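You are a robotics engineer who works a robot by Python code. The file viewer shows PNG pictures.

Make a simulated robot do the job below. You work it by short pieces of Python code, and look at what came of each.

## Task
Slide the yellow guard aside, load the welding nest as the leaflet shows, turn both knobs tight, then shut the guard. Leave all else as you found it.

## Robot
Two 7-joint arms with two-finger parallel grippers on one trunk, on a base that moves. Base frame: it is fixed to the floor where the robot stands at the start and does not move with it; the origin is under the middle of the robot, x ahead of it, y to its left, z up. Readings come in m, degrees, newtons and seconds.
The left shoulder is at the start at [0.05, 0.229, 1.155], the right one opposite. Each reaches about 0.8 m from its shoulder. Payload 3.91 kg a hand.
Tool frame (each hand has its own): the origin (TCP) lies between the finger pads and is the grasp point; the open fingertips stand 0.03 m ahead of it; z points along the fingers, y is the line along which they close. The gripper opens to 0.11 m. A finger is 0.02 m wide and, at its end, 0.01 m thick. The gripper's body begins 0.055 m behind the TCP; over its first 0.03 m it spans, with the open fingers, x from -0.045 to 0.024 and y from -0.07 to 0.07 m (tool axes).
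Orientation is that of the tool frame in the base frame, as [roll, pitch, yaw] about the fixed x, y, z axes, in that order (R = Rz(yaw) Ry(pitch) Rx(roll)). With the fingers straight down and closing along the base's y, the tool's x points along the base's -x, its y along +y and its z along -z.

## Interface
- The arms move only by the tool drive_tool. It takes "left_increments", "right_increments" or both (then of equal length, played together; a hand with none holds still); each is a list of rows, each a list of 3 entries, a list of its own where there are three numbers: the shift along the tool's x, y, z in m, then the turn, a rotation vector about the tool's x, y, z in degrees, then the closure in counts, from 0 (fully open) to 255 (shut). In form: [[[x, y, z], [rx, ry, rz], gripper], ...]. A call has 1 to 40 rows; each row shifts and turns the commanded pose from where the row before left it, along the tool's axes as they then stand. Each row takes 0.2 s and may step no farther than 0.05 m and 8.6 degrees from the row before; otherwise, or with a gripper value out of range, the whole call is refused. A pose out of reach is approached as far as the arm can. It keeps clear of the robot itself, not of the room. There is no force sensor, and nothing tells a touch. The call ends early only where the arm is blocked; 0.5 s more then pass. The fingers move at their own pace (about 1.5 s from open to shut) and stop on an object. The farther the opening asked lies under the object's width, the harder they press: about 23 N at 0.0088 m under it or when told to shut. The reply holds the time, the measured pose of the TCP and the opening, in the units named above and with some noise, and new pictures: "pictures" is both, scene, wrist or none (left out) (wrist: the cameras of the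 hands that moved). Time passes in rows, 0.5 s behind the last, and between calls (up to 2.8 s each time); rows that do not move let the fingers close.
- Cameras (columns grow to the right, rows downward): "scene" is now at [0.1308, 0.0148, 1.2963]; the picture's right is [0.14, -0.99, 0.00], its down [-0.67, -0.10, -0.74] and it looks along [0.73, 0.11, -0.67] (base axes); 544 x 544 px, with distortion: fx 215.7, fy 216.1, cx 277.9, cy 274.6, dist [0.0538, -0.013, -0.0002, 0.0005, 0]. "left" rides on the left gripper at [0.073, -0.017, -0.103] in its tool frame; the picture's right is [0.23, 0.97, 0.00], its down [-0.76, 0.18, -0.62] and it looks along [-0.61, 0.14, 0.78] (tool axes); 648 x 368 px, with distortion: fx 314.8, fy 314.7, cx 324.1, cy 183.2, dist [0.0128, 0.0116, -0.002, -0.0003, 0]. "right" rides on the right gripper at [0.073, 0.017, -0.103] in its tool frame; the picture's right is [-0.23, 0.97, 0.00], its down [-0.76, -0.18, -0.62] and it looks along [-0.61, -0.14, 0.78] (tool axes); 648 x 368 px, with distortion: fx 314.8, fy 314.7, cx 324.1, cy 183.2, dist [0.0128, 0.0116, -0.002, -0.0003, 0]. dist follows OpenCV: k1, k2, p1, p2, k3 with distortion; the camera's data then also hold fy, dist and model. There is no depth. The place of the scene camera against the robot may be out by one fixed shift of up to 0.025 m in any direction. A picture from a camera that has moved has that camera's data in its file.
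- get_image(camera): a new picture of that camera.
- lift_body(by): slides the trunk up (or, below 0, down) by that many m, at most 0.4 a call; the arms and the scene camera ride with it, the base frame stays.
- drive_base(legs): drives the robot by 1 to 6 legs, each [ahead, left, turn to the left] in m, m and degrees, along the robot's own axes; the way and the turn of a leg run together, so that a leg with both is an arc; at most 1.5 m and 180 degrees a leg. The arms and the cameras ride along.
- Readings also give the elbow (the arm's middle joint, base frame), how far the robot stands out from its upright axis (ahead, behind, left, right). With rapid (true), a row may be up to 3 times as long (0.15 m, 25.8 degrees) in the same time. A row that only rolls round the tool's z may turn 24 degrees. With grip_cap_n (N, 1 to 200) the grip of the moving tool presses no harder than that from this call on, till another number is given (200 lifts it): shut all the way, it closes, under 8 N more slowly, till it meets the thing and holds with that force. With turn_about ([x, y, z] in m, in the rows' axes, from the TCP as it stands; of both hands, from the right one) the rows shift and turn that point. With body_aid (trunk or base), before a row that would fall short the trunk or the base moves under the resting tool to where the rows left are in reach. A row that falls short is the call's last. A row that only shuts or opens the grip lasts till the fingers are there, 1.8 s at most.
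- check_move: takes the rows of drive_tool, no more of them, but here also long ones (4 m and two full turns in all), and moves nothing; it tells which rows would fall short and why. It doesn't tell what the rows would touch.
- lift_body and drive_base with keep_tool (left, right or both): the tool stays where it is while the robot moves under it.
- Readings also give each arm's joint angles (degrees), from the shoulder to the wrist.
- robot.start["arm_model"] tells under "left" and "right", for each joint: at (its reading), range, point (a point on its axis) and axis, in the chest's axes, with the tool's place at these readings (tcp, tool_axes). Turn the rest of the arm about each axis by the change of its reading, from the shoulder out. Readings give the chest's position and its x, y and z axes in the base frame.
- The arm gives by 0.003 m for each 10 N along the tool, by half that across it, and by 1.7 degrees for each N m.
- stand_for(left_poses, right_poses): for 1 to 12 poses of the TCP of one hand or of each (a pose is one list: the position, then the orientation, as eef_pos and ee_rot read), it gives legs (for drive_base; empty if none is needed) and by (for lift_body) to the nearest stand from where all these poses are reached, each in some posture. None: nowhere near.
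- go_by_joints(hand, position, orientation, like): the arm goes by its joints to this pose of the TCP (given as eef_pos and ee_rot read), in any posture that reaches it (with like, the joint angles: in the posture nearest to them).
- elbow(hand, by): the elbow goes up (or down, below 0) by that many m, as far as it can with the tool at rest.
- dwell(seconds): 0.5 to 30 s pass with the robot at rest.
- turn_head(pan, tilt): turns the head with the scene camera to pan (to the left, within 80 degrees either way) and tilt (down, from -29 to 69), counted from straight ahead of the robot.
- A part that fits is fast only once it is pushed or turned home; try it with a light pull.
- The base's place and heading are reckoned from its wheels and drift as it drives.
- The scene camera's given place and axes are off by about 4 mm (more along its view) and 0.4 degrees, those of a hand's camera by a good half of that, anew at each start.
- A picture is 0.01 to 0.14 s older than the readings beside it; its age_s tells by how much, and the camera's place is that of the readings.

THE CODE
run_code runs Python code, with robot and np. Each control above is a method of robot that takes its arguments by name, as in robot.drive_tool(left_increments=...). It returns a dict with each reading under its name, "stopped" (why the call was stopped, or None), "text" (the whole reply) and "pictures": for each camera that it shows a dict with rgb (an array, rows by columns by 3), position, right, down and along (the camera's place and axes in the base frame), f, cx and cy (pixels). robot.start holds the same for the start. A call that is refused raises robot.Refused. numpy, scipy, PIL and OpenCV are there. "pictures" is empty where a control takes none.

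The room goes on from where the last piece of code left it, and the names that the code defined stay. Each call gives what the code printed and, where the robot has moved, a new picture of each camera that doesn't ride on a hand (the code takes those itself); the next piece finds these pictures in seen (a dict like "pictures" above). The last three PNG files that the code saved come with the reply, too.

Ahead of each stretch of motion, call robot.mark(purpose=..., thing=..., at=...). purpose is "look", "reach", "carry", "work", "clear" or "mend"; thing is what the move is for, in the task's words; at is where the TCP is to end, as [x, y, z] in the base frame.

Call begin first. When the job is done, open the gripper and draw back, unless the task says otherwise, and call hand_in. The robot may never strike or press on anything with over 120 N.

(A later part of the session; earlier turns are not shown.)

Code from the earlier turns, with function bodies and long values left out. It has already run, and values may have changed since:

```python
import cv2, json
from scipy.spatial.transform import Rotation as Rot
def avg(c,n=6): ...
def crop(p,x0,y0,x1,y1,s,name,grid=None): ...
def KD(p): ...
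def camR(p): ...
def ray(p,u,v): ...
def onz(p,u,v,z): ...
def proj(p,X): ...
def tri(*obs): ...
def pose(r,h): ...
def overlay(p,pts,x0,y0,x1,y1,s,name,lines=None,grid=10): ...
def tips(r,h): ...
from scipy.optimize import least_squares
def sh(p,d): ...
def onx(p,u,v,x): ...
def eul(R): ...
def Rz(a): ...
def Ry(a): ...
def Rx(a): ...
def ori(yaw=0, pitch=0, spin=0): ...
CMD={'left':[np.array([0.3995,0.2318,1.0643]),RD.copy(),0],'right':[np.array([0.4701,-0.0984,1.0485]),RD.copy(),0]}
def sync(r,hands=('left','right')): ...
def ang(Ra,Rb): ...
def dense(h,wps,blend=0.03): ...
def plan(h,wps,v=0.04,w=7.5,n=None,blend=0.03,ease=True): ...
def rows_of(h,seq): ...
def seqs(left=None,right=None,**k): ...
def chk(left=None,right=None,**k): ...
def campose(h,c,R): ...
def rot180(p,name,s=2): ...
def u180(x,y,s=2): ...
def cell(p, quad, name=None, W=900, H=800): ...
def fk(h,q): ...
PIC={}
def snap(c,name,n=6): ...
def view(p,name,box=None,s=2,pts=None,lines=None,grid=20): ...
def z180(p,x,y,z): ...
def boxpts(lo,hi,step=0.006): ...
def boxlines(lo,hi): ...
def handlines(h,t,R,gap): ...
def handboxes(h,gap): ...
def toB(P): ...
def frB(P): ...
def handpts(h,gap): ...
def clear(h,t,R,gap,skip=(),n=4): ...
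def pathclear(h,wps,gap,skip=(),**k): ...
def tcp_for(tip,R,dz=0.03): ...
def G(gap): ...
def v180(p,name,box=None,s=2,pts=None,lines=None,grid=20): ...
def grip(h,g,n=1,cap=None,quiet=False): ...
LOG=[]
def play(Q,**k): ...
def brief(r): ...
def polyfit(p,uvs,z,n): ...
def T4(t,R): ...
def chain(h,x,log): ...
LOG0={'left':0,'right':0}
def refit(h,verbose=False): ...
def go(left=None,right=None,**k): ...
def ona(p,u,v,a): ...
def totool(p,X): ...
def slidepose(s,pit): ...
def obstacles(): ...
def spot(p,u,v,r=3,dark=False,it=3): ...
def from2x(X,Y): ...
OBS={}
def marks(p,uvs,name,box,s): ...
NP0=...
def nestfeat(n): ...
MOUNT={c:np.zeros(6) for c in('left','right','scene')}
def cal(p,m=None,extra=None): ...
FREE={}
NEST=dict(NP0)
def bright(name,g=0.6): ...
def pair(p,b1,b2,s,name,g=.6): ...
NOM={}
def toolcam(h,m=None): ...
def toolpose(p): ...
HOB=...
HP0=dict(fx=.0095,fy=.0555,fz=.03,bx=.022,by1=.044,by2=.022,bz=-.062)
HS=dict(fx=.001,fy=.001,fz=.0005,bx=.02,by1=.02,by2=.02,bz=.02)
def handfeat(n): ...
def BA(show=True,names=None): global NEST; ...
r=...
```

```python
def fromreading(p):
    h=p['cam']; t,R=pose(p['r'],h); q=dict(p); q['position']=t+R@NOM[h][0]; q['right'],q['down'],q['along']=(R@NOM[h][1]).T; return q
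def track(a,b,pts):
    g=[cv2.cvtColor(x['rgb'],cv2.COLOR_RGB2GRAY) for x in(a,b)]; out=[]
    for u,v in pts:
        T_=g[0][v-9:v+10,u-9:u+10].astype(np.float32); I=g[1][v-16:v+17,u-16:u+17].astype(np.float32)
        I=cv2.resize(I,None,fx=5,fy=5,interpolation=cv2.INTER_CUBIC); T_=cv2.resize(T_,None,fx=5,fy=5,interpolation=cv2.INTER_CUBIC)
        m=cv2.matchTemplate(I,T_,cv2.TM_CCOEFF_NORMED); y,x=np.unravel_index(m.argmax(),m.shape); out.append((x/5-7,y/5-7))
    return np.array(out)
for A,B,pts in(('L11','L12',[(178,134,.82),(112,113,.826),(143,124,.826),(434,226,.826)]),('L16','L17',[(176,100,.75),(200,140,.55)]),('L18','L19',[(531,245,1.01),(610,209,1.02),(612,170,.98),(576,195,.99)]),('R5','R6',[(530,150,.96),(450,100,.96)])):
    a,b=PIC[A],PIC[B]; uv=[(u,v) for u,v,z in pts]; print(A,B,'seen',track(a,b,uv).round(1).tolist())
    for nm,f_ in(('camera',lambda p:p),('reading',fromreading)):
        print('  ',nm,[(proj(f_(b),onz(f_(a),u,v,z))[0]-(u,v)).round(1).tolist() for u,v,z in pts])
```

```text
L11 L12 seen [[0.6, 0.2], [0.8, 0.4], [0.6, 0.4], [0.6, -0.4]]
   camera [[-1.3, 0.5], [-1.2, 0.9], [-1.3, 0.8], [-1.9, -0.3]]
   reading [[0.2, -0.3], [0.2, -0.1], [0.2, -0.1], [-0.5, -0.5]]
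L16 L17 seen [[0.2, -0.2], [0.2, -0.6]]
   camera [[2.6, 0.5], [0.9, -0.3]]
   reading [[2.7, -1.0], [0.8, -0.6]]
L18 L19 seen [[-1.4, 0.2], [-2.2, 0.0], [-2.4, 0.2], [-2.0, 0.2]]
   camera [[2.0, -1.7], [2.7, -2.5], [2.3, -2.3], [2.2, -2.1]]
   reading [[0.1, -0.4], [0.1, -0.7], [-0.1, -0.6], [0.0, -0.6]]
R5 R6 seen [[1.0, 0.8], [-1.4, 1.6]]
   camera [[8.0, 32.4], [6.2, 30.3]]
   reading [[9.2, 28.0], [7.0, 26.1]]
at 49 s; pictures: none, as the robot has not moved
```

```python
NOM['left']=(np.array([0.0731,-0.0169,-0.1031]),Rot.from_matrix(np.array([[.2265,.974,0],[-.7616,.1772,-.6233],[-.6071,.1411,.782]]).T).as_matrix())
NOM['right']=(np.array([0.0731,0.0169,-0.1031]),Rot.from_matrix(np.array([[-.2265,.974,0],[-.7616,-.1772,-.6233],[-.6071,-.1411,.782]]).T).as_matrix())
def fuse(p):
    if p['cam']=='scene' or p.get('fused'): return p
    q=fromreading(p); R=Rot.from_matrix([camR(p),camR(q)]).mean().as_matrix()
    p['position']=(np.array(p['position'])+q['position'])/2; p['right'],p['down'],p['along']=R.T; p['fused']=True; return p
for p in PIC.values(): fuse(p)
_snap=snap
def snap(c,name,n=5):
    p=fuse(_snap(c,name,n)); p['cmd']={h:(CMD[h][0].copy(),CMD[h][1].copy()) for h in CMD}; return cal(p)
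def C(nm): return cal(PIC[nm])
import inspect
SIGP=.0005
def BA(show=True,names=None):
    global NEST
    names=names or list(OBS); keys=list(NP0); fk_=list(FREE)
    x0=np.r_[[NEST[k] for k in keys],MOUNT['left'],MOUNT['right'],MOUNT['scene'],np.zeros(6*len(names)),np.ravel([FREE[k] for k in fk_])]
    nk=len(keys)
    def res(x,split=False):
        n=dict(zip(keys,x[:nk])); F=nestfeat(n); M=dict(left=x[nk:nk+6],right=x[nk+6:nk+12],scene=x[nk+12:nk+18]); o=nk+18+6*len(names)
        for i,k in enumerate(fk_): F[k]=x[o+3*i:o+3*i+3]
        out=[];sp={}
        for i,nm in enumerate(names):
            p=PIC[nm]; e=x[nk+18+6*i:nk+24+6*i]; ks=list(OBS[nm])
            r=proj(cal(p,M[p['cam']],e),[F[k] for k in ks])-np.array([OBS[nm][k] for k in ks],float)
            sp[nm]=(ks,r,e); out+= [r.ravel()/.4, e/np.r_[[SIGP]*3,[np.radians(.12)]*3]]
        for h in HOB:
            r=proj(toolcam(h,M[h]),handfeat(n))-HOB[h]; sp[h]=(range(8),r,np.zeros(6)); out.append(r.ravel()/.4)
        for c in M: out.append(M[c]/np.r_[[.004 if c=='scene' else .002]*3,[np.radians(.4 if c=='scene' else .25)]*3])
        out.append([(n[k]-NP0[k])/(5 if k=='yaw' else HS.get(k,.02)) for k in keys])
        return sp if split else np.concatenate(out)
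    f=least_squares(res,x0,x_scale='jac',loss='soft_l1',f_scale=2)
    x=f.x; NEST=dict(zip(keys,x[:nk])); MOUNT.update(left=x[nk:nk+6],right=x[nk+6:nk+12],scene=x[nk+12:nk+18]); o=nk+18+6*len(names)
    for i,k in enumerate(fk_): FREE[k]=x[o+3*i:o+3*i+3]
    if show:
        J=f.jac/np.linalg.norm(f.jac,axis=0); sd=np.sqrt(np.diag(np.linalg.pinv(J.T@J)))/np.linalg.norm(f.jac,axis=0)
        print({k:round(float(v),4) for k,v in NEST.items()}); print('sd xyz',sd[[0,1,13]].round(4))
        for j,c in enumerate(MOUNT): print(c,(MOUNT[c][:3]*1000).round(2),np.degrees(MOUNT[c][3:]).round(2),'sd',(sd[nk+6*j:nk+6*j+3]*1000).round(1))
        for nm,(ks,r,e) in res(x,True).items(): print(nm,'rms %.2f'%np.sqrt((r**2).mean()),(e[:3]*1000).round(1),np.degrees(e[3:]).round(2),{k:v.round(1).tolist() for k,v in zip(ks,r) if np.abs(v).max()>.9})
BA()
print('table via angle holes',tri((C('L5'),*u180(664,591)),(C('L6'),319.3,62.3)),tri((C('L5'),*u180(704,590)),(C('L6'),301.5,80.7)))
view(C('S10'),'a.png',(350,295,490,425),9,grid=10)
v180(C('R8'),'b.png',(0,0,180,250),5,grid=10)
```

```text
{'x': 0.6505, 'y': 0.0884, 'yaw': 3.8286, 'cA': 0.0358, 'hA': 0.0418, 'hB': 0.0469, 'aA': 0.0418, 'aB1': 0.0777, 'aB2': 0.0978, 'nA': 0.0449, 'nB': 0.0977, 'sB': 0.1313, 'eB': 0.1592, 'zc': 0.8756, 'zt': 0.8973, 'zh': 0.8674, 'za': 0.8676, 'zn': 0.8735, 'zs': 0.8877, 'ze': 0.8747, 'z0': 0.8532, 'kA': 0.0515, 'kB': 0.0596, 'gA': 0.0572, 'gB1': 0.0682, 'gB2': 0.1072, 'zk': 0.8538, 'fx': 0.0097, 'fy': 0.0553, 'fz': 0.0301, 'bx': 0.0237, 'by1': 0.045, 'by2': 0.0247, 'bz': -0.0632}
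sd xyz [0.0004 0.0005 0.0008]
left [-0.87 -0.62 -3.08] [0.07 0.12 0.14] sd [0.3 0.4 1.1]
right [-0.7   1.97  2.55] [-0.04  0.03  0.03] sd [0.2 0.4 1.1]
scene [0.27 0.56 3.24] [-0.02  0.2   0.19] sd [2.2 2.3 1.9]
R7 rms 0.20 [ 0.   0.  -0.3] [-0.03 -0.03 -0.03] {}
R8 rms 0.17 [-0.1  0.   0.5] [ 0.01 -0.07  0.04] {}
S8 rms 0.26 [0. 0. 0.] [-0.    0.02  0.02] {}
L6 rms 0.42 [-0.2  0.1 -0.3] [-0.03 -0.08  0.07] {'kLB': [0.5, 1.1]}
L7 rms 0.05 [0.1 0.  0.1] [ 0.    0.03 -0.  ] {}
L10 rms 0.10 [-0.2 -0.2  0. ] [ 0.05 -0.04  0.01] {}
left rms 0.25 [0. 0. 0.] [0. 0. 0.] {}
right rms 0.26 [0. 0. 0.] [0. 0. 0.] {}
table via angle holes (array([0.7726, 0.3285, 0.82  ]), [0.0003, 0.0003]) (array([0.7659, 0.3103, 0.8209]), [0.0005, 0.0005])
at 49 s; pictures: a.png, b.png
```

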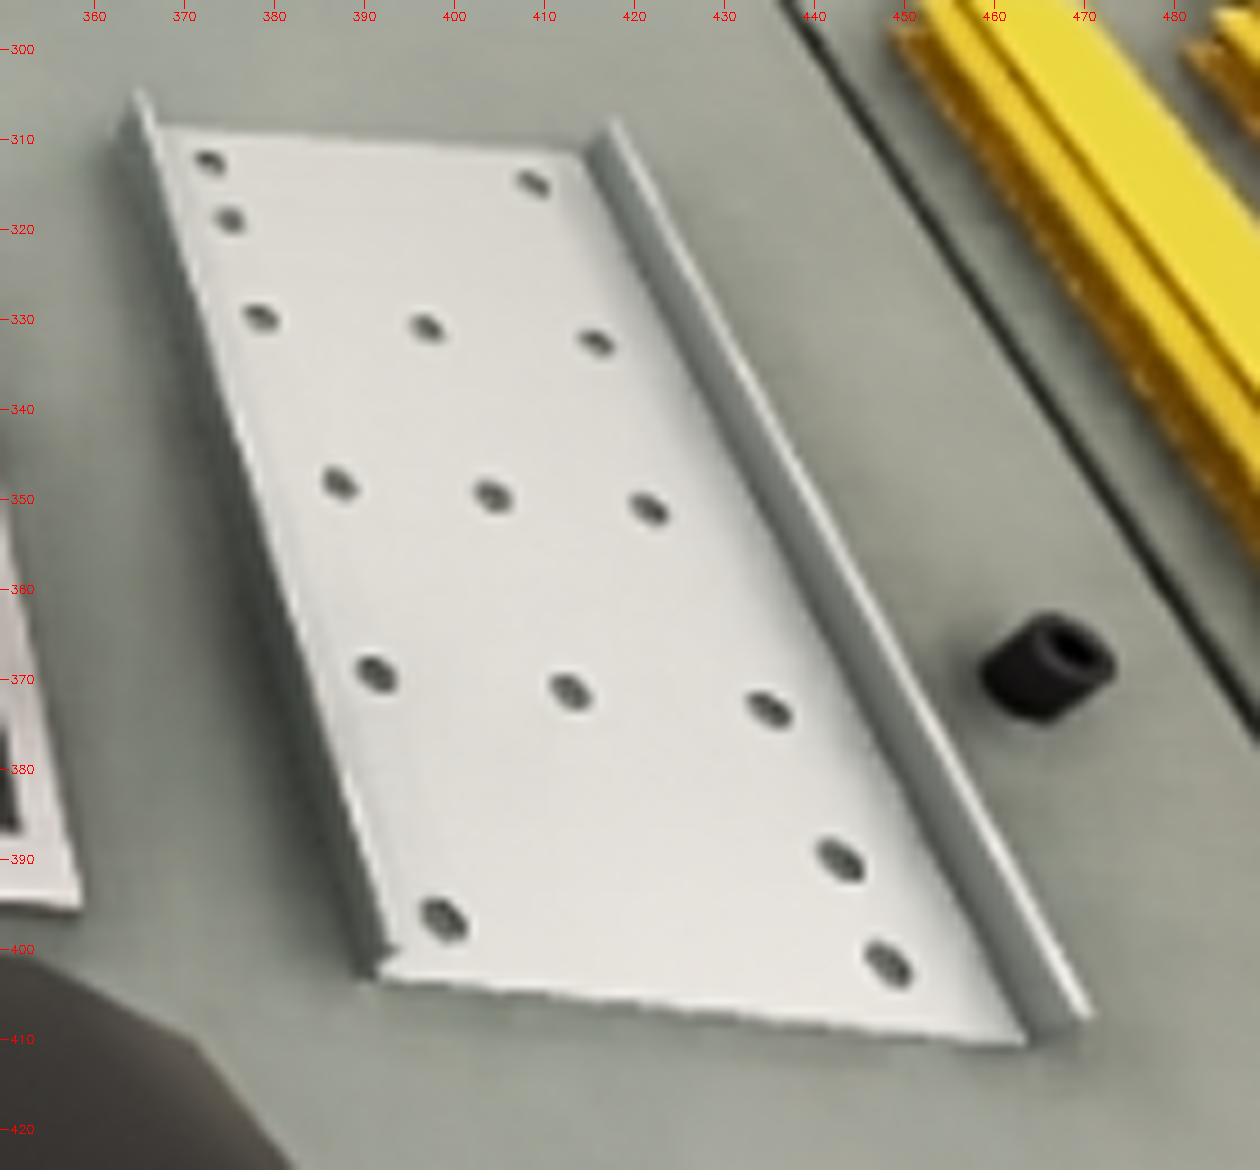

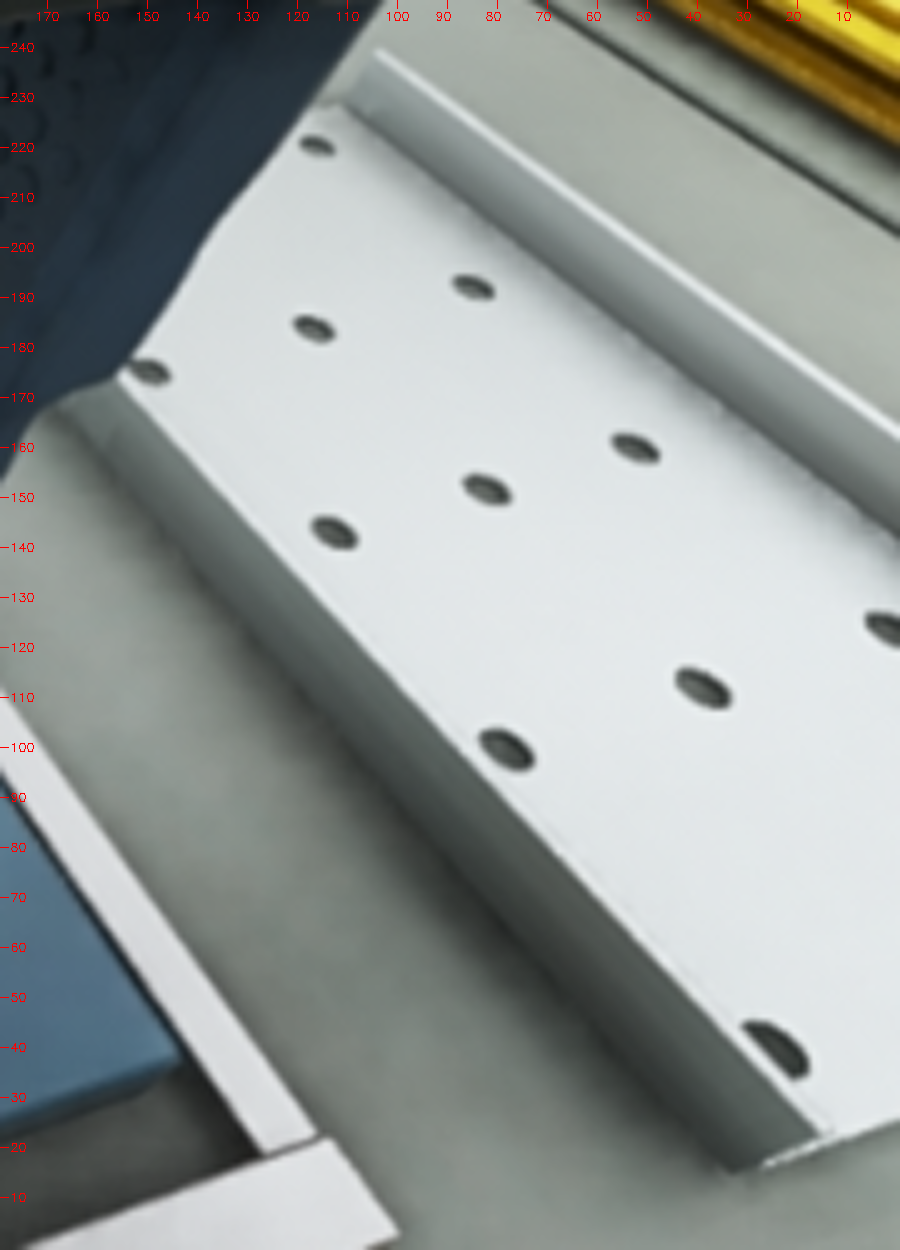

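```python
for k,v in dict(cA=.036,hA=.042,hB=.047,aA=.042,aB1=.078,aB2=.098,nA=.045,nB=.098).items(): NP0[k]=v; HS[k]=.0002
BA(False); print({k:round(float(v),4) for k,v in NEST.items()})
def holes():
    F=nestfeat(dict(NEST,x=0,y=0,yaw=0)); return {k:np.array([F[k][0],F[k][1],0]) for k in 'C0 CF CB TL TR HLF HLB HRF HRB AL1 AL2 AR1 AR2 NL NR'.split()}
def fitpart(model,obs,t0,R0,mode='flat',sig=None):
    """obs: list of (picture,{name:uv}); mode flat: x y z yaw; xy: x y yaw; full: 6 dof"""
    def P(x):
        if mode=='flat': return t0+x[:3],Rz(np.degrees(x[3]))@R0
        if mode=='xy': return t0+[x[0],x[1],0],Rz(np.degrees(x[2]))@R0
        return t0+x[:3],Rot.from_rotvec(x[3:]).as_matrix()@R0
    def res(x):
        t,R=P(x); o=[((proj(p,[R@model[k]+t for k in d])-np.array(list(d.values()),float))/.4).ravel() for p,d in obs]
        if sig is not None: o.append(x/np.array(sig))
        return np.concatenate(o)
    n=dict(flat=4,xy=3,full=6)[mode]; f=least_squares(res,np.zeros(n),x_scale=.001,loss='soft_l1',f_scale=2)
    t,R=P(f.x); m=sum(2*len(d) for p,d in obs); print('fit',t.round(4),eul(R),'rms px %.2f max %.2f'%(.4*np.sqrt((f.fun[:m]**2).mean()),.4*np.abs(f.fun[:m]).max())); return t,R
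H=holes()
oS=dict(AR2=(372.8,312.5),AR1=(375,319),HRB=(378.5,329.9),TR=(397,331),HRF=(415.8,332.6),NR=(408.8,315),CB=(387.2,348.3),C0=(404.3,349.7),CF=(421.7,351.1),HLB=(391.3,369.5),TL=(412.9,371.4),HLF=(435,373.4),NL=(398.8,396.7),AL1=(442.8,390.2),AL2=(448.2,401.7))
oR=dict(NR=(116,220.3),HRF=(84.6,192),TR=(116.7,183.7),CB=(112.6,142.8),C0=(82,151.5),CF=(52.2,159.8),HLB=(78,99.5),TL=(38.8,111.9))
tp,Rp=fitpart(H,[(C('S10'),oS),(C('R8'),oR)],np.array([.65,-.24,.82]),Rz(93))
fitpart(H,[(C('S10'),oS)],np.array([.65,-.24,.82]),Rz(93)); fitpart(H,[(C('R8'),oR)],np.array([.65,-.24,.82]),Rz(93))
loc=lambda X:((X-tp)@Rp).round(4)
print('floor corners',[loc(onz(C('S10'),*uv,tp[2])) for uv in[(414.3,311.8),(463.5,410.3),(391.5,402.5)]],loc(onz(C('R8'),110.5,228.5,tp[2])))
print('flange tops',loc(tri((C('S10'),417.7,308),(C('R8'),103.7,239))[0]),loc(tri((C('S10'),392.7,400.3),(C('R8'),14.5,22.5))[0]),loc(tri((C('S10'),390.5,403.3),(C('R8'),33,14.5))[0]))
print('hole dia',np.linalg.norm(onz(C('R8'),83.5,102,tp[2])-onz(C('R8'),72.4,97,tp[2])))
```

```text
{'x': 0.6504, 'y': 0.0883, 'yaw': 3.8397, 'cA': 0.0359, 'hA': 0.0419, 'hB': 0.047, 'aA': 0.0419, 'aB1': 0.0779, 'aB2': 0.098, 'nA': 0.045, 'nB': 0.098, 'sB': 0.1316, 'eB': 0.1596, 'zc': 0.8757, 'zt': 0.8975, 'zh': 0.8676, 'za': 0.8678, 'zn': 0.8736, 'zs': 0.8879, 'ze': 0.8749, 'z0': 0.8532, 'kA': 0.0517, 'kB': 0.0598, 'gA': 0.0574, 'gB1': 0.0684, 'gB2': 0.1075, 'zk': 0.8539, 'fx': 0.0097, 'fy': 0.0556, 'fz': 0.0301, 'bx': 0.0238, 'by1': 0.0452, 'by2': 0.0248, 'bz': -0.0637}
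fit [ 0.664  -0.2253  0.8213] [0.0, 0.0, 93.87] rms px 0.18 max 0.42
fit [ 0.6646 -0.2255  0.8211] [0.0, 0.0, 94.0] rms px 0.09 max 0.23
fit [ 0.6642 -0.226   0.8205] [0.0, 0.0, 93.84] rms px 0.10 max 0.21
floor corners [array([-0.0622, -0.1099,  0.    ]), array([-0.0617,  0.1091,  0.    ]), array([ 0.0608,  0.1087, -0.    ])] [-0.0625 -0.1086  0.    ]
flange tops [-0.0634 -0.109   0.0162] [0.0642 0.11   0.016 ] [ 0.0612  0.1089 -0.0054]
hole dia 0.008290350443487018
at 49 s; pictures: none, as the robot has not moved
```

```python
ZT=0.8185
refit('right',False)
lg=[l for l in LOG[LOG0['right']:] if 'right' in l[0]]
print(CMD['right'][0],eul(CMD['right'][1]))
Rpg=ori(3.9,0); tip=tp+Rp@[.063,0,.0025]; tpg=tcp_for(tip,Rpg); print(tpg)
W=[([0.65,-0.12,0.95],Rpg,G(.04)),(tpg+[0,0,.04],Rpg,G(.024)),(tpg+[0,0,.012],Rpg),(tpg,Rpg)]
print(pathclear('right',W,None,skip=('table',)))
robot.mark(purpose='reach',thing='plate',at=tpg.tolist())
go(right=W,v=.03)
q=snap('right','R9'); v180(q,'a.png',pts=[Rp@h+tp for h in H.values()])
```

```text
[0.60372056 0.03442948 0.9845735 ] [179.85, 4.79, -179.88]
[ 0.65975393 -0.16243029  0.85375207]
[(34.4, 14, 'fin1', 'rail_r'), (35.9, 14, 'tip1', 'rail_r'), (39.6, 9, 'tip1', 'nest'), (44.2, 14, 'rail', 'nest'), (49.4, 10, 'fin1', 'nest')]
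t=52.2 stop=None chest=[0.25, 0.0014, 1.1589] tilt=[0.01 0.  ]
 l: [0.5984, 0.58, 1.0982] [-179.7, 12.1, 102.0] gap 0.0156 err [-1.6  0.  -1.8] [-0.2  0.3 -0.1] q [90, 88, -66, 77, 98, -113, -85]
 r: [0.6611, -0.1623, 0.8538] [-179.9, 0.4, -176.4] gap 0.0238 err [1.3 0.1 0. ] [-0.1 -0.4 -0.3] q [84, 43, -105, 110, -101, 74, -114]
at 52 s; pictures: scene, a.png
```

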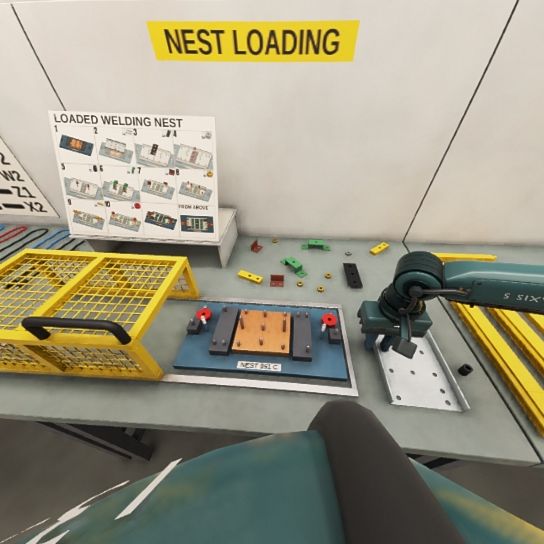

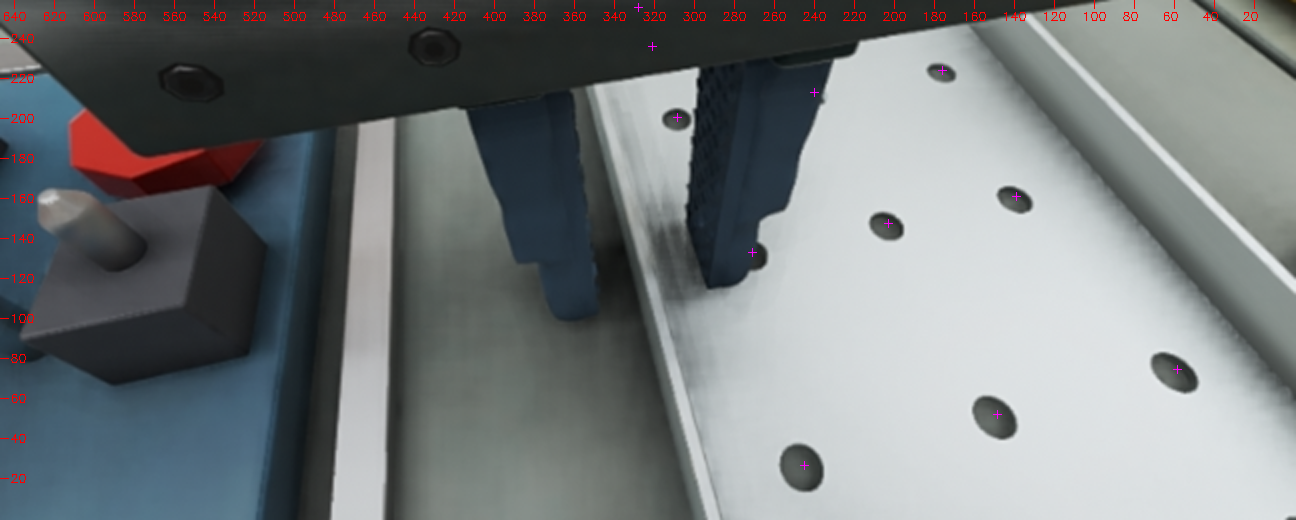

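```python
def blob(p,u,v,r=16,chan=None,sign=-1,minarea=8):
    """centre of the blob that differs from its surround near (u,v)"""
    x0,y0=max(0,int(u-r)),max(0,int(v-r)); w=p['rgb'][y0:int(v+r+1),x0:int(u+r+1)].astype(np.float32)
    if w.shape[0]<6 or w.shape[1]<6: return None
    w=cv2.resize(w,None,fx=4,fy=4,interpolation=cv2.INTER_CUBIC)
    border=np.r_[w[0],w[-1],w[:,0],w[:,-1]]; bg=np.median(border,0)
    d=np.linalg.norm(w-bg,axis=2) if chan is None else chan(w,bg)
    cu,cv_=int((u-x0+.5)*4),int((v-y0+.5)*4)
    k=int(r*1.2); core=d[max(0,cv_-k):cv_+k,max(0,cu-k):cu+k]
    m=(d>np.percentile(core,70)*.45).astype(np.uint8)
    cs,_=cv2.findContours(m,cv2.RETR_EXTERNAL,cv2.CHAIN_APPROX_NONE); best=None
    for c in cs:
        if len(c)<20: continue
        x,y,ww,hh=cv2.boundingRect(c)
        if x==0 or y==0 or x+ww>=m.shape[1] or y+hh>=m.shape[0]: continue
        (ex,ey),(a,b),th=cv2.fitEllipse(cv2.convexHull(c) if len(cv2.convexHull(c))>8 else c); dist=np.hypot(ex-cu,ey-cv_)
        if best is None or dist<best[0]: best=(dist,(round(x0+(ex+.5)/4-.5,2),round(y0+(ey+.5)/4-.5,2)))
    return None if best is None else best[1]
grip('right',255,cap=200)
robot.mark(purpose='carry',thing='plate',at=[0.713,0.092,0.888])
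go(right=[(tpg+[0,0,.07],Rpg)],v=.025)
q=snap('right','R10'); s=snap('scene','S11'); v180(q,'a.png',pts=[Rp@h+tp+[0,0,.07] for h in H.values()])
view(s,'b.png',(330,230,544,440),5,pts=[Rp@h+tp+[0,0,.07] for h in H.values()])
```

```text
t=52.9 stop=None chest=[0.25, 0.0015, 1.1589] tilt=[0.   0.01]
 l: [0.5983, 0.5801, 1.0981] [-179.7, 12.2, 102.0] gap 0.0156 err [-1.7  0.1 -1.9] [-0.3  0.2 -0.1] q [90, 88, -66, 77, 98, -113, -85]
 r: [0.6607, -0.1624, 0.8541] [-180.0, 0.4, -176.3] gap 0.0032 err [0.9 0.  0.3] [ 0.  -0.4 -0.2] q [84, 43, -105, 110, -101, 74, -114]
t=54.1 stop=None chest=[0.2503, 0.0012, 1.1589] tilt=[ 0.02 -0.02]
 l: [0.5992, 0.5793, 1.0973] [-179.7, 12.1, 102.0] gap 0.0156 err [-0.8 -0.7 -2.7] [-0.2  0.3 -0.1] q [90, 88, -66, 77, 98, -113, -85]
 r: [0.6609, -0.1624, 0.9236] [179.6, 0.2, -176.4] gap 0.0077 err [ 1.1  0.  -0.2] [ 0.4 -0.2 -0.3] q [91, 45, -100, 114, -93, 81, -114]
at 54 s; pictures: scene, a.png, b.png
```

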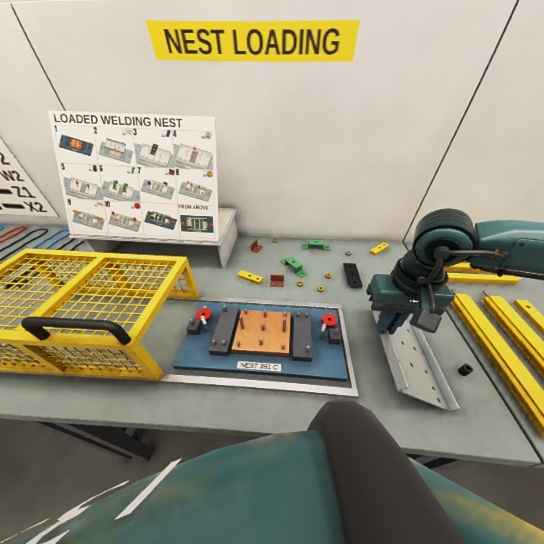

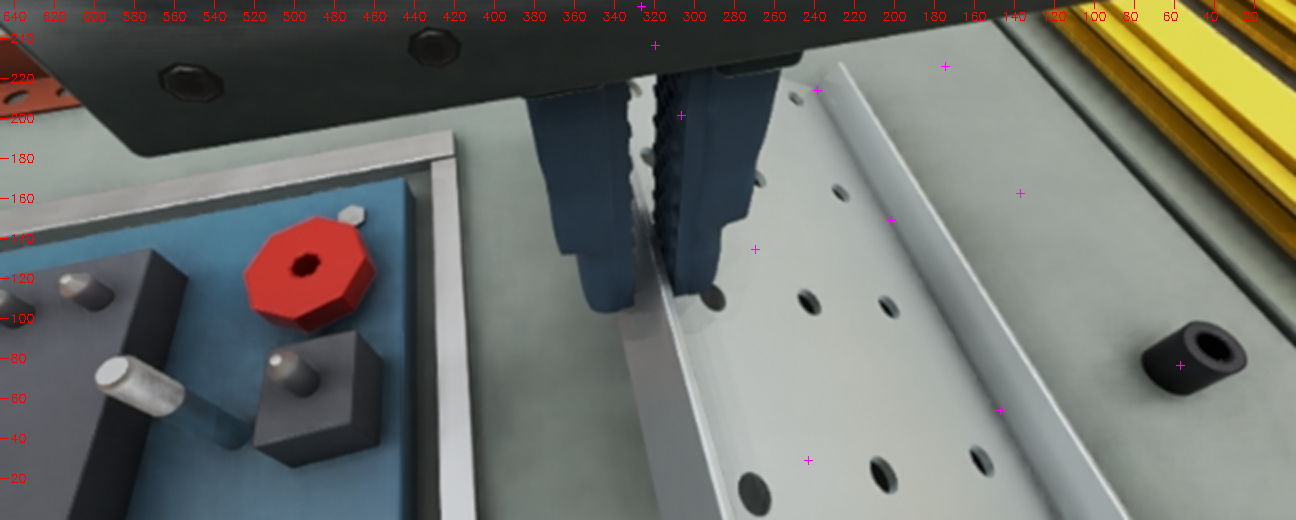

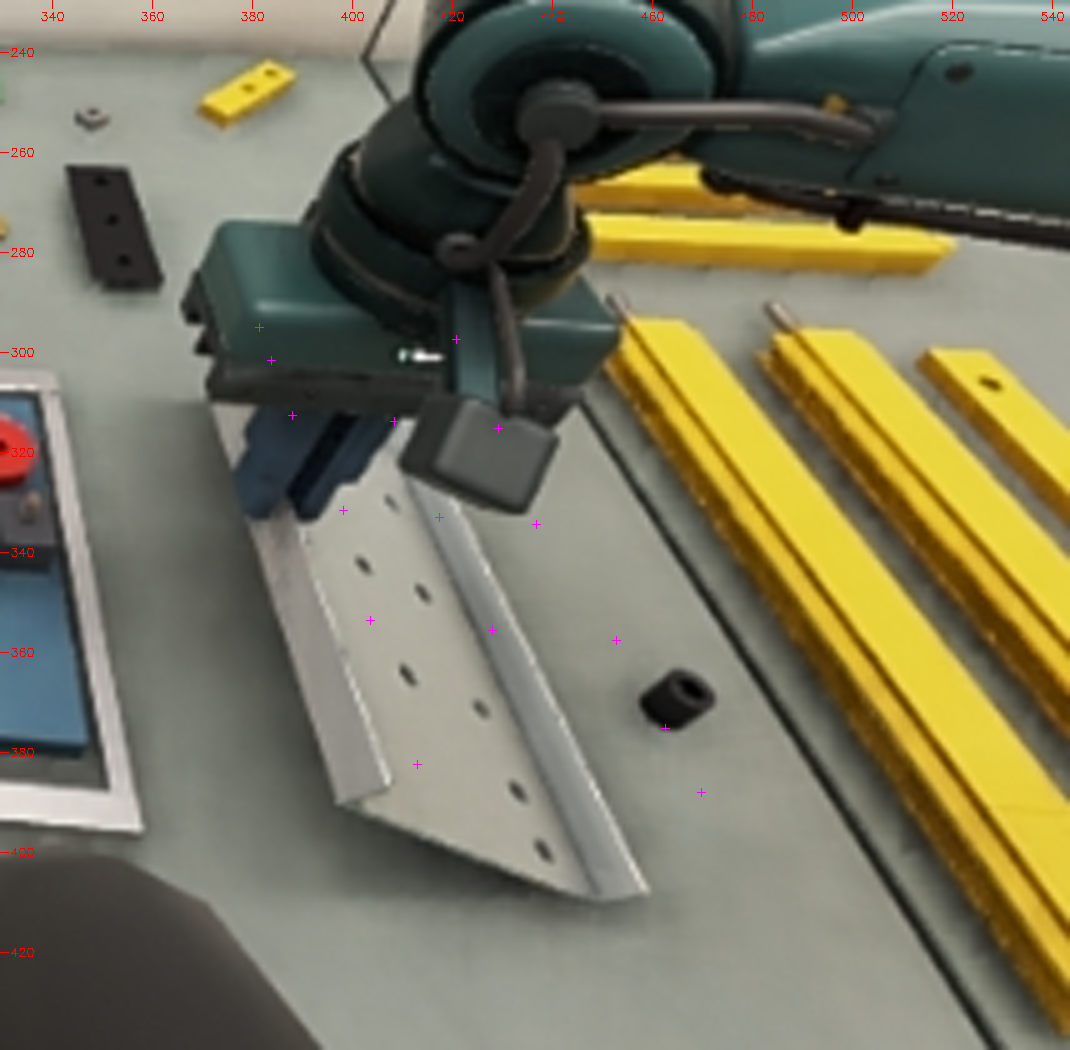

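```python
robot.mark(purpose='mend',thing='plate',at=(tpg+[0,0,.001]).tolist())
go(right=[(tpg+[0,0,.025],Rpg),(tpg+[0,0,.002],Rpg)],v=.013)
q=snap('right','R11'); v180(q,'a.png',pts=[Rp@h+tp for h in H.values()])
```

```text
t=55.8 stop=None chest=[0.2491, 0.0008, 1.1599] tilt=[-0.05  0.02]
 l: [0.5986, 0.579, 1.0972] [-179.8, 12.2, 102.0] gap 0.0156 err [-1.4 -1.  -2.8] [-0.2  0.1 -0. ] q [90, 88, -66, 77, 98, -113, -85]
 r: [0.6599, -0.1621, 0.8625] [-179.8, 0.1, -176.3] gap 0.0029 err [0.1 0.3 6.7] [-0.2 -0.1 -0.2] q [85, 43, -104, 111, -100, 75, -114]
at 56 s; pictures: scene, a.png
```

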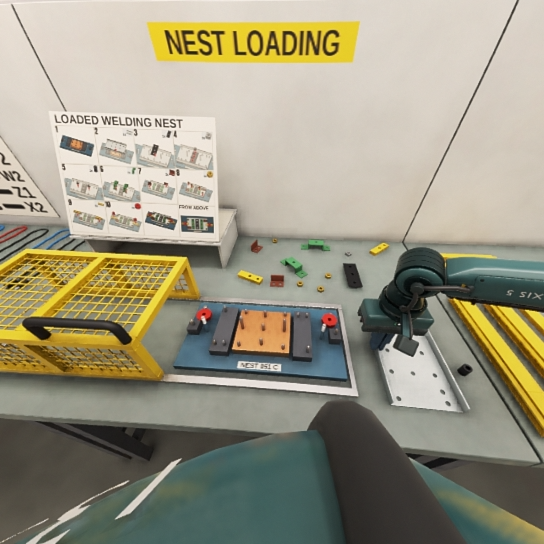

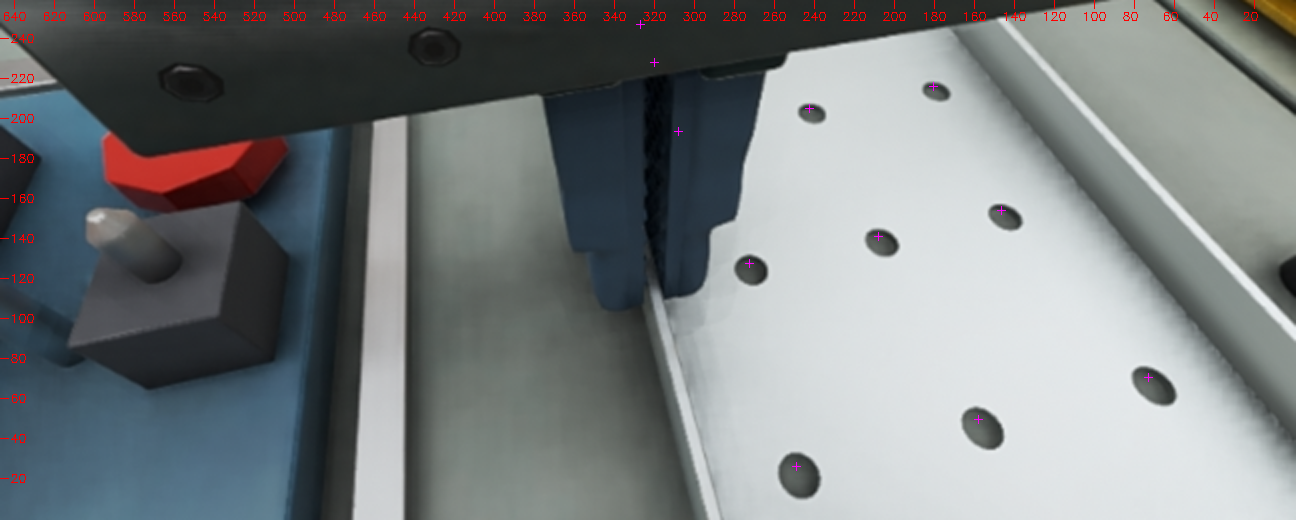

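```python
q=C('R11')
o={k:blob(q,*proj(q,Rp@H[k]+tp)[0],r=17) for k in 'CB C0 CF HLB TL HLF TR HRF'.split()}; print(o)
tp,Rp=fitpart(H,[(q,{k:v for k,v in o.items() if v})],tp,Rp)
yaw=eul(Rp)[2]-90
Rpg=ori(yaw,0); tpc=tcp_for(np.r_[tp[:2],.8238],Rpg)
play({'right':[(tpg+[0,0,.008],CMD['right'][1],G(.016))]*2},quiet=True)
go(right=[(tpg+[0,0,.032],Rpg,G(.03)),(tpc+[0,0,.032],Rpg,G(.088)),(tpc,Rpg,G(.088))],v=.02,blend=.012)
q=snap('right','R12'); v180(q,'a.png',pts=[Rp@h+tp for h in H.values()])
```

```text
{'CB': (271.78, 124.37), 'C0': (206.43, 138.11), 'CF': (144.7, 150.88), 'HLB': (247.74, 21.53), 'TL': (155.98, 45.24), 'HLF': (70.35, 66.42), 'TR': (241.38, 202.74), 'HRF': (179.16, 213.71)}
fit [ 0.6622 -0.2255  0.821 ] [0.0, 0.0, 93.75] rms px 0.06 max 0.13
t=58.7 stop=None chest=[0.2512, 0.0009, 1.1595] tilt=[0. 0.]
 l: [0.5991, 0.5794, 1.0972] [-179.7, 12.1, 102.0] gap 0.0156 err [-0.9 -0.6 -2.8] [-0.2  0.3 -0.1] q [90, 88, -66, 77, 98, -113, -85]
 r: [0.6627, -0.2246, 0.8551] [-179.8, 0.2, -176.3] gap 0.0875 err [0.5 0.9 1.3] [-0.2 -0.2 -0.1] q [84, 53, -104, 111, -101, 74, -124]
at 59 s; pictures: scene, a.png
```

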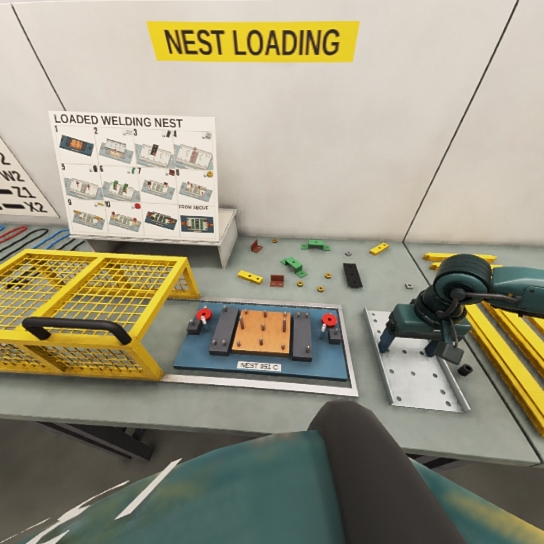

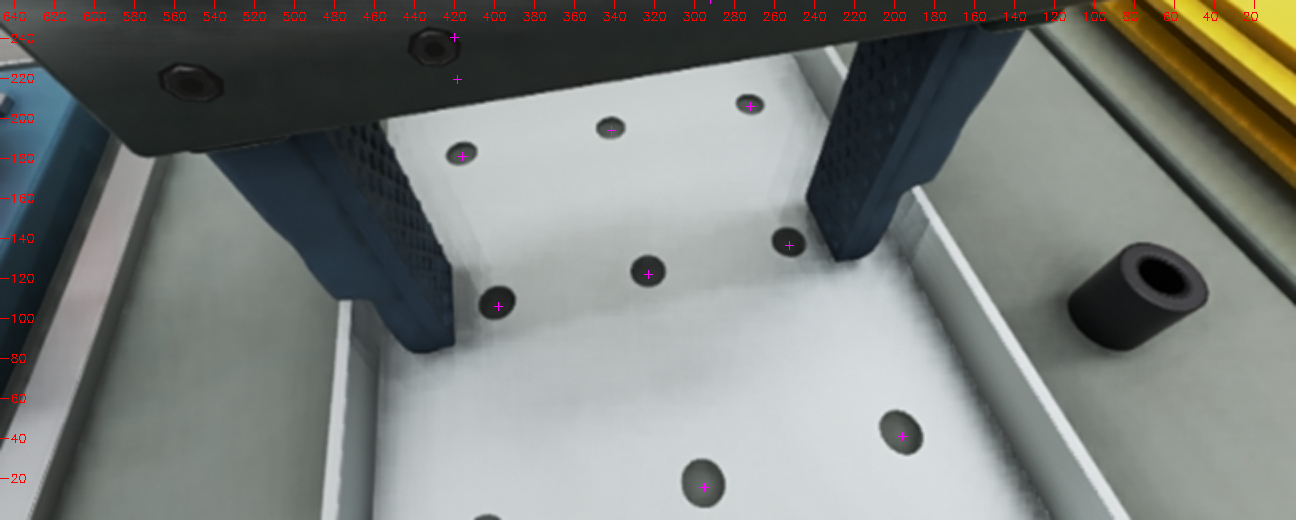

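```python
grip('right',0,n=3)
robot.mark(purpose='carry',thing='plate',at=[0.6504,0.0883,0.889])
go(right=[(tpc+[0,0,.03],Rpg)],v=.012)
q=snap('right','R13'); s=snap('scene','S12'); v180(q,'a.png',pts=[Rp@h+tp+[0,0,.03] for h in H.values()])
```

```text
t=64.3 stop=None chest=[0.2512, 0.0008, 1.1595] tilt=[ 0.   -0.01]
 l: [0.5991, 0.5793, 1.0972] [-179.7, 12.1, 102.0] gap 0.0156 err [-0.9 -0.7 -2.8] [-0.2  0.3 -0.1] q [90, 88, -66, 77, 98, -113, -85]
 r: [0.6628, -0.225, 0.8552] [-179.7, 0.2, -176.3] gap 0.1046 err [0.6 0.5 1.4] [-0.3 -0.2 -0.1] q [84, 53, -104, 111, -101, 74, -123]
t=65.5 stop=None chest=[0.2518, 0.0012, 1.1548] tilt=[ 0.03 -0.02]
 l: [0.5996, 0.5791, 1.0974] [-179.7, 12.1, 102.0] gap 0.0156 err [-0.4 -0.9 -2.6] [-0.2  0.3 -0.1] q [90, 88, -65, 77, 97, -114, -85]
 r: [0.6639, -0.2262, 0.8835] [-179.8, 0.1, -176.3] gap 0.1046 err [ 1.7 -0.7 -0.3] [-0.2 -0.1 -0.1] q [89, 54, -105, 113, -97, 76, -124]
at 66 s; pictures: scene, a.png
```

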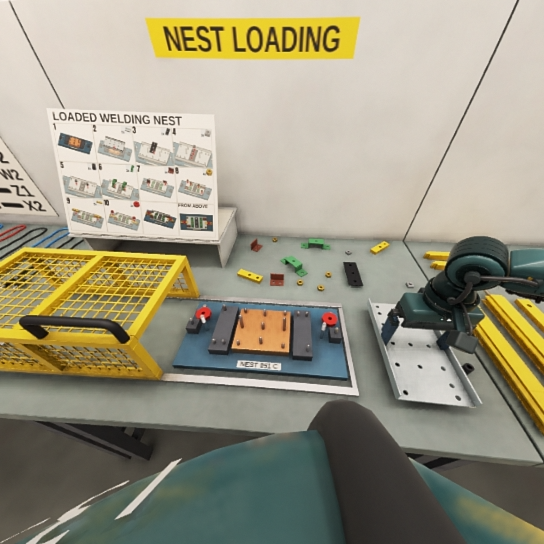

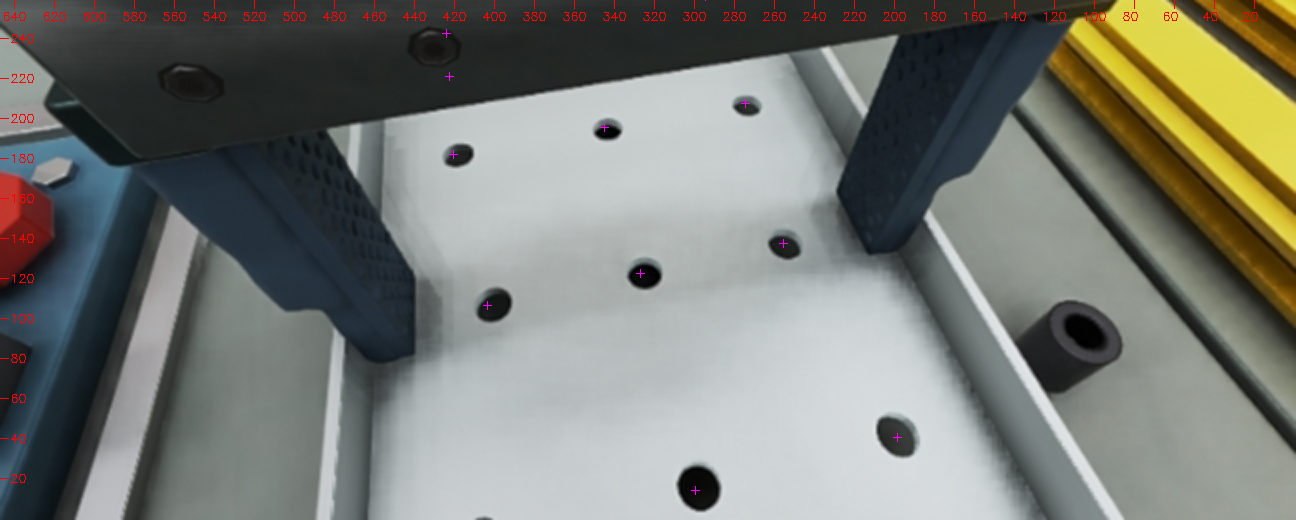

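```python
def tcam(p):
    q=toolcam(p['cam']); q['rgb']=p['rgb']; return q
def circ(c,r,R=np.eye(3),n=24): return np.array([np.array(c)+R@[r*np.cos(a),r*np.sin(a),0] for a in np.linspace(0,2*np.pi,n+1)])
q=tcam(PIC['R13']); t,R=toolpose(PIC['R13'])
th0=(tp+[0,0,.03]-t)@R; Rh0=R.T@Rp
def lowthr(w,bg): return np.minimum(np.linalg.norm(w-bg,axis=2),60)
o={k:blob(q,*proj(q,Rh0@H[k]+th0)[0],r=18,chan=lowthr) for k in 'CB C0 CF HRB TL HLF TR HRF'.split()}; print(o)
thp,Rhp=fitpart(H,[(q,{k:v for k,v in o.items() if v})],th0,Rh0,'full')
v180(q,'a.png',(170,0,450,220),5,lines=[circ(Rhp@h+thp,.004,Rhp) for h in H.values()],grid=10)
def nestT(z=None): return np.array([NEST['x'],NEST['y'],NEST['z0'] if z is None else z]),Rz(NEST['yaw'])
def toolfor(tpart,Rpart,th,Rh): R=Rpart@Rh.T; return tpart-R@th,R
tn_,Rn_=nestT(.9045); tg,Rg=toolfor(tn_,Rn_,thp,Rhp); print(tg,eul(Rg))
W=[(tpc+[0,0,.105],Rpg),([.655,-.03,.965],ori(-62,0)),(tg+[0,0,.02],Rg),(tg,Rg)]
chk(right=W,v=.028,w=6)
```

```text
{'CB': (400.99, 106.71), 'C0': (325.21, 122.39), 'CF': (254.66, 137.0), 'HRB': (418.26, 181.7), 'TL': (297.9, 16.03), 'HLF': (198.61, 41.8), 'TR': (343.61, 194.54), 'HRF': (273.87, 206.51)}
fit [ 0.0005 -0.      0.0336] [-179.69, 0.33, 89.97] rms px 0.12 max 0.24
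[0.65069226 0.08802941 0.93812945] [-179.67, 0.31, 93.81]
20 rows: every row is in reach
at 66 s; pictures: scene, a.png
```

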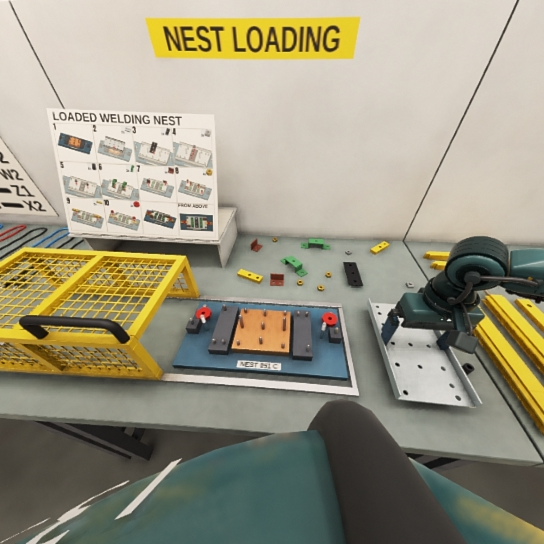

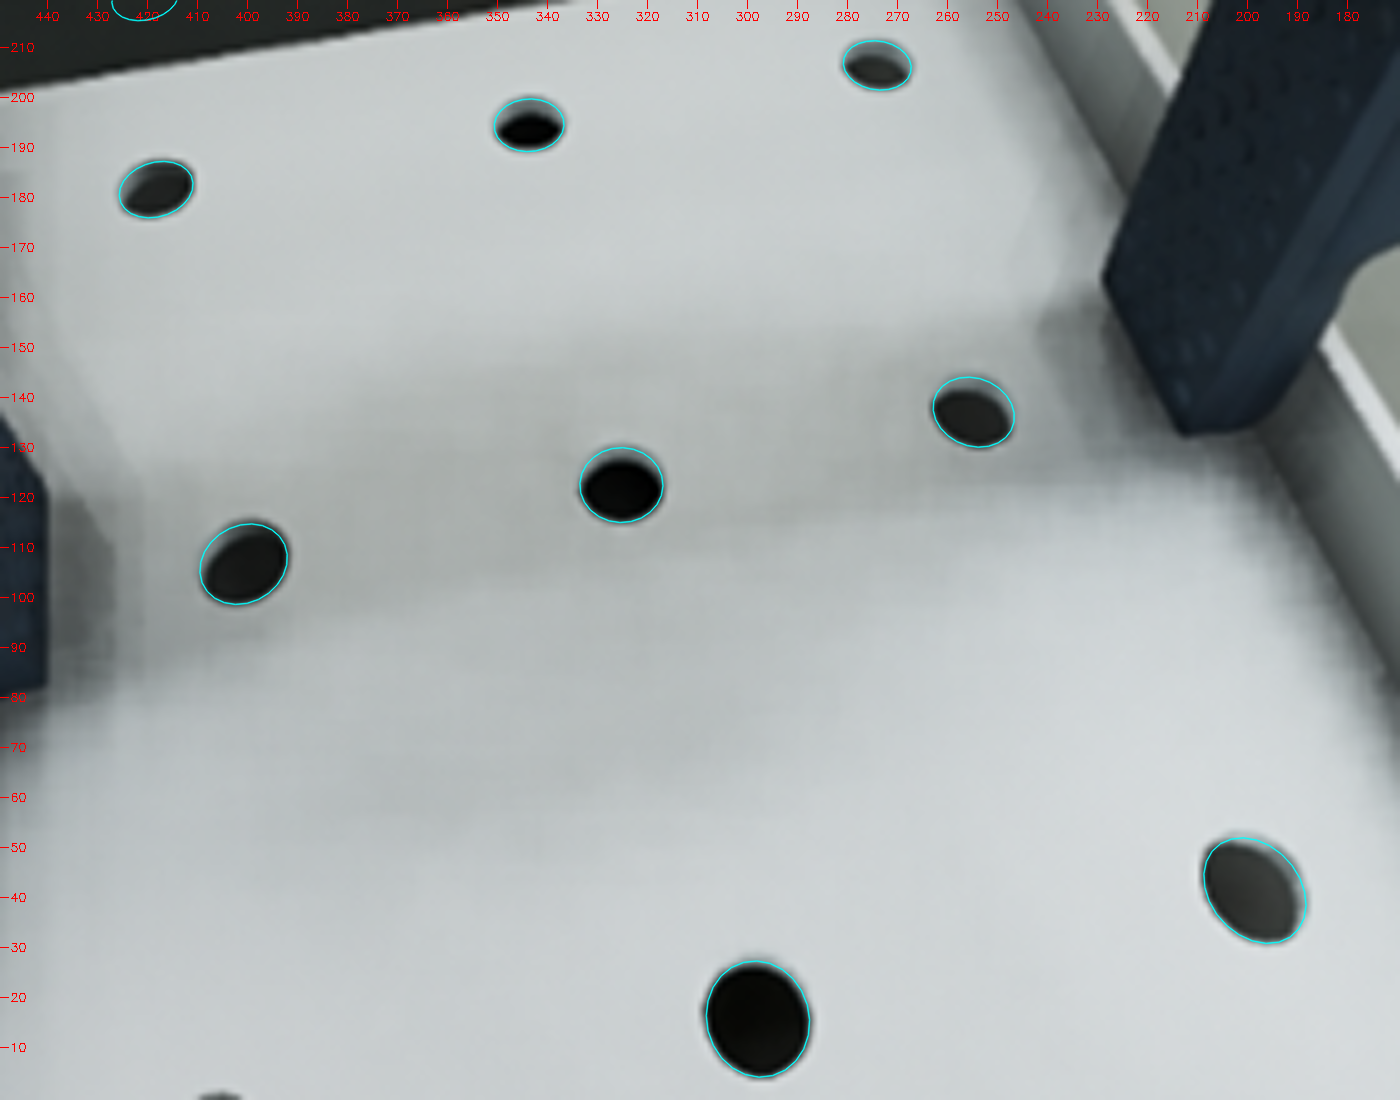

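```python
go(right=W,v=.028,w=6)
q=snap('right','R14'); s=snap('scene','S13'); F=nestfeat(NEST)
v180(q,'a.png',(170,0,450,220),5,pts=[F[k] for k in('TL','TR')],grid=10)
v180(q,'b.png',pts=list(F.values()))
```

```text
t=69.9 stop=None chest=[0.2526, 0.0011, 1.1572] tilt=[0.03 0.  ]
 l: [0.5996, 0.5793, 1.097] [-179.7, 12.1, 102.0] gap 0.0156 err [-0.4 -0.7 -3. ] [-0.2  0.3 -0.1] q [90, 88, -66, 77, 98, -113, -85]
 r: [0.6533, 0.0889, 0.9358] [-179.6, 0.5, 93.8] gap 0.1046 err [ 2.6  0.9 -2.3] [-0.2  0.1 -0. ] q [92, -1, -98, 85, -87, 83, -8]
at 70 s; pictures: scene, a.png, b.png
```

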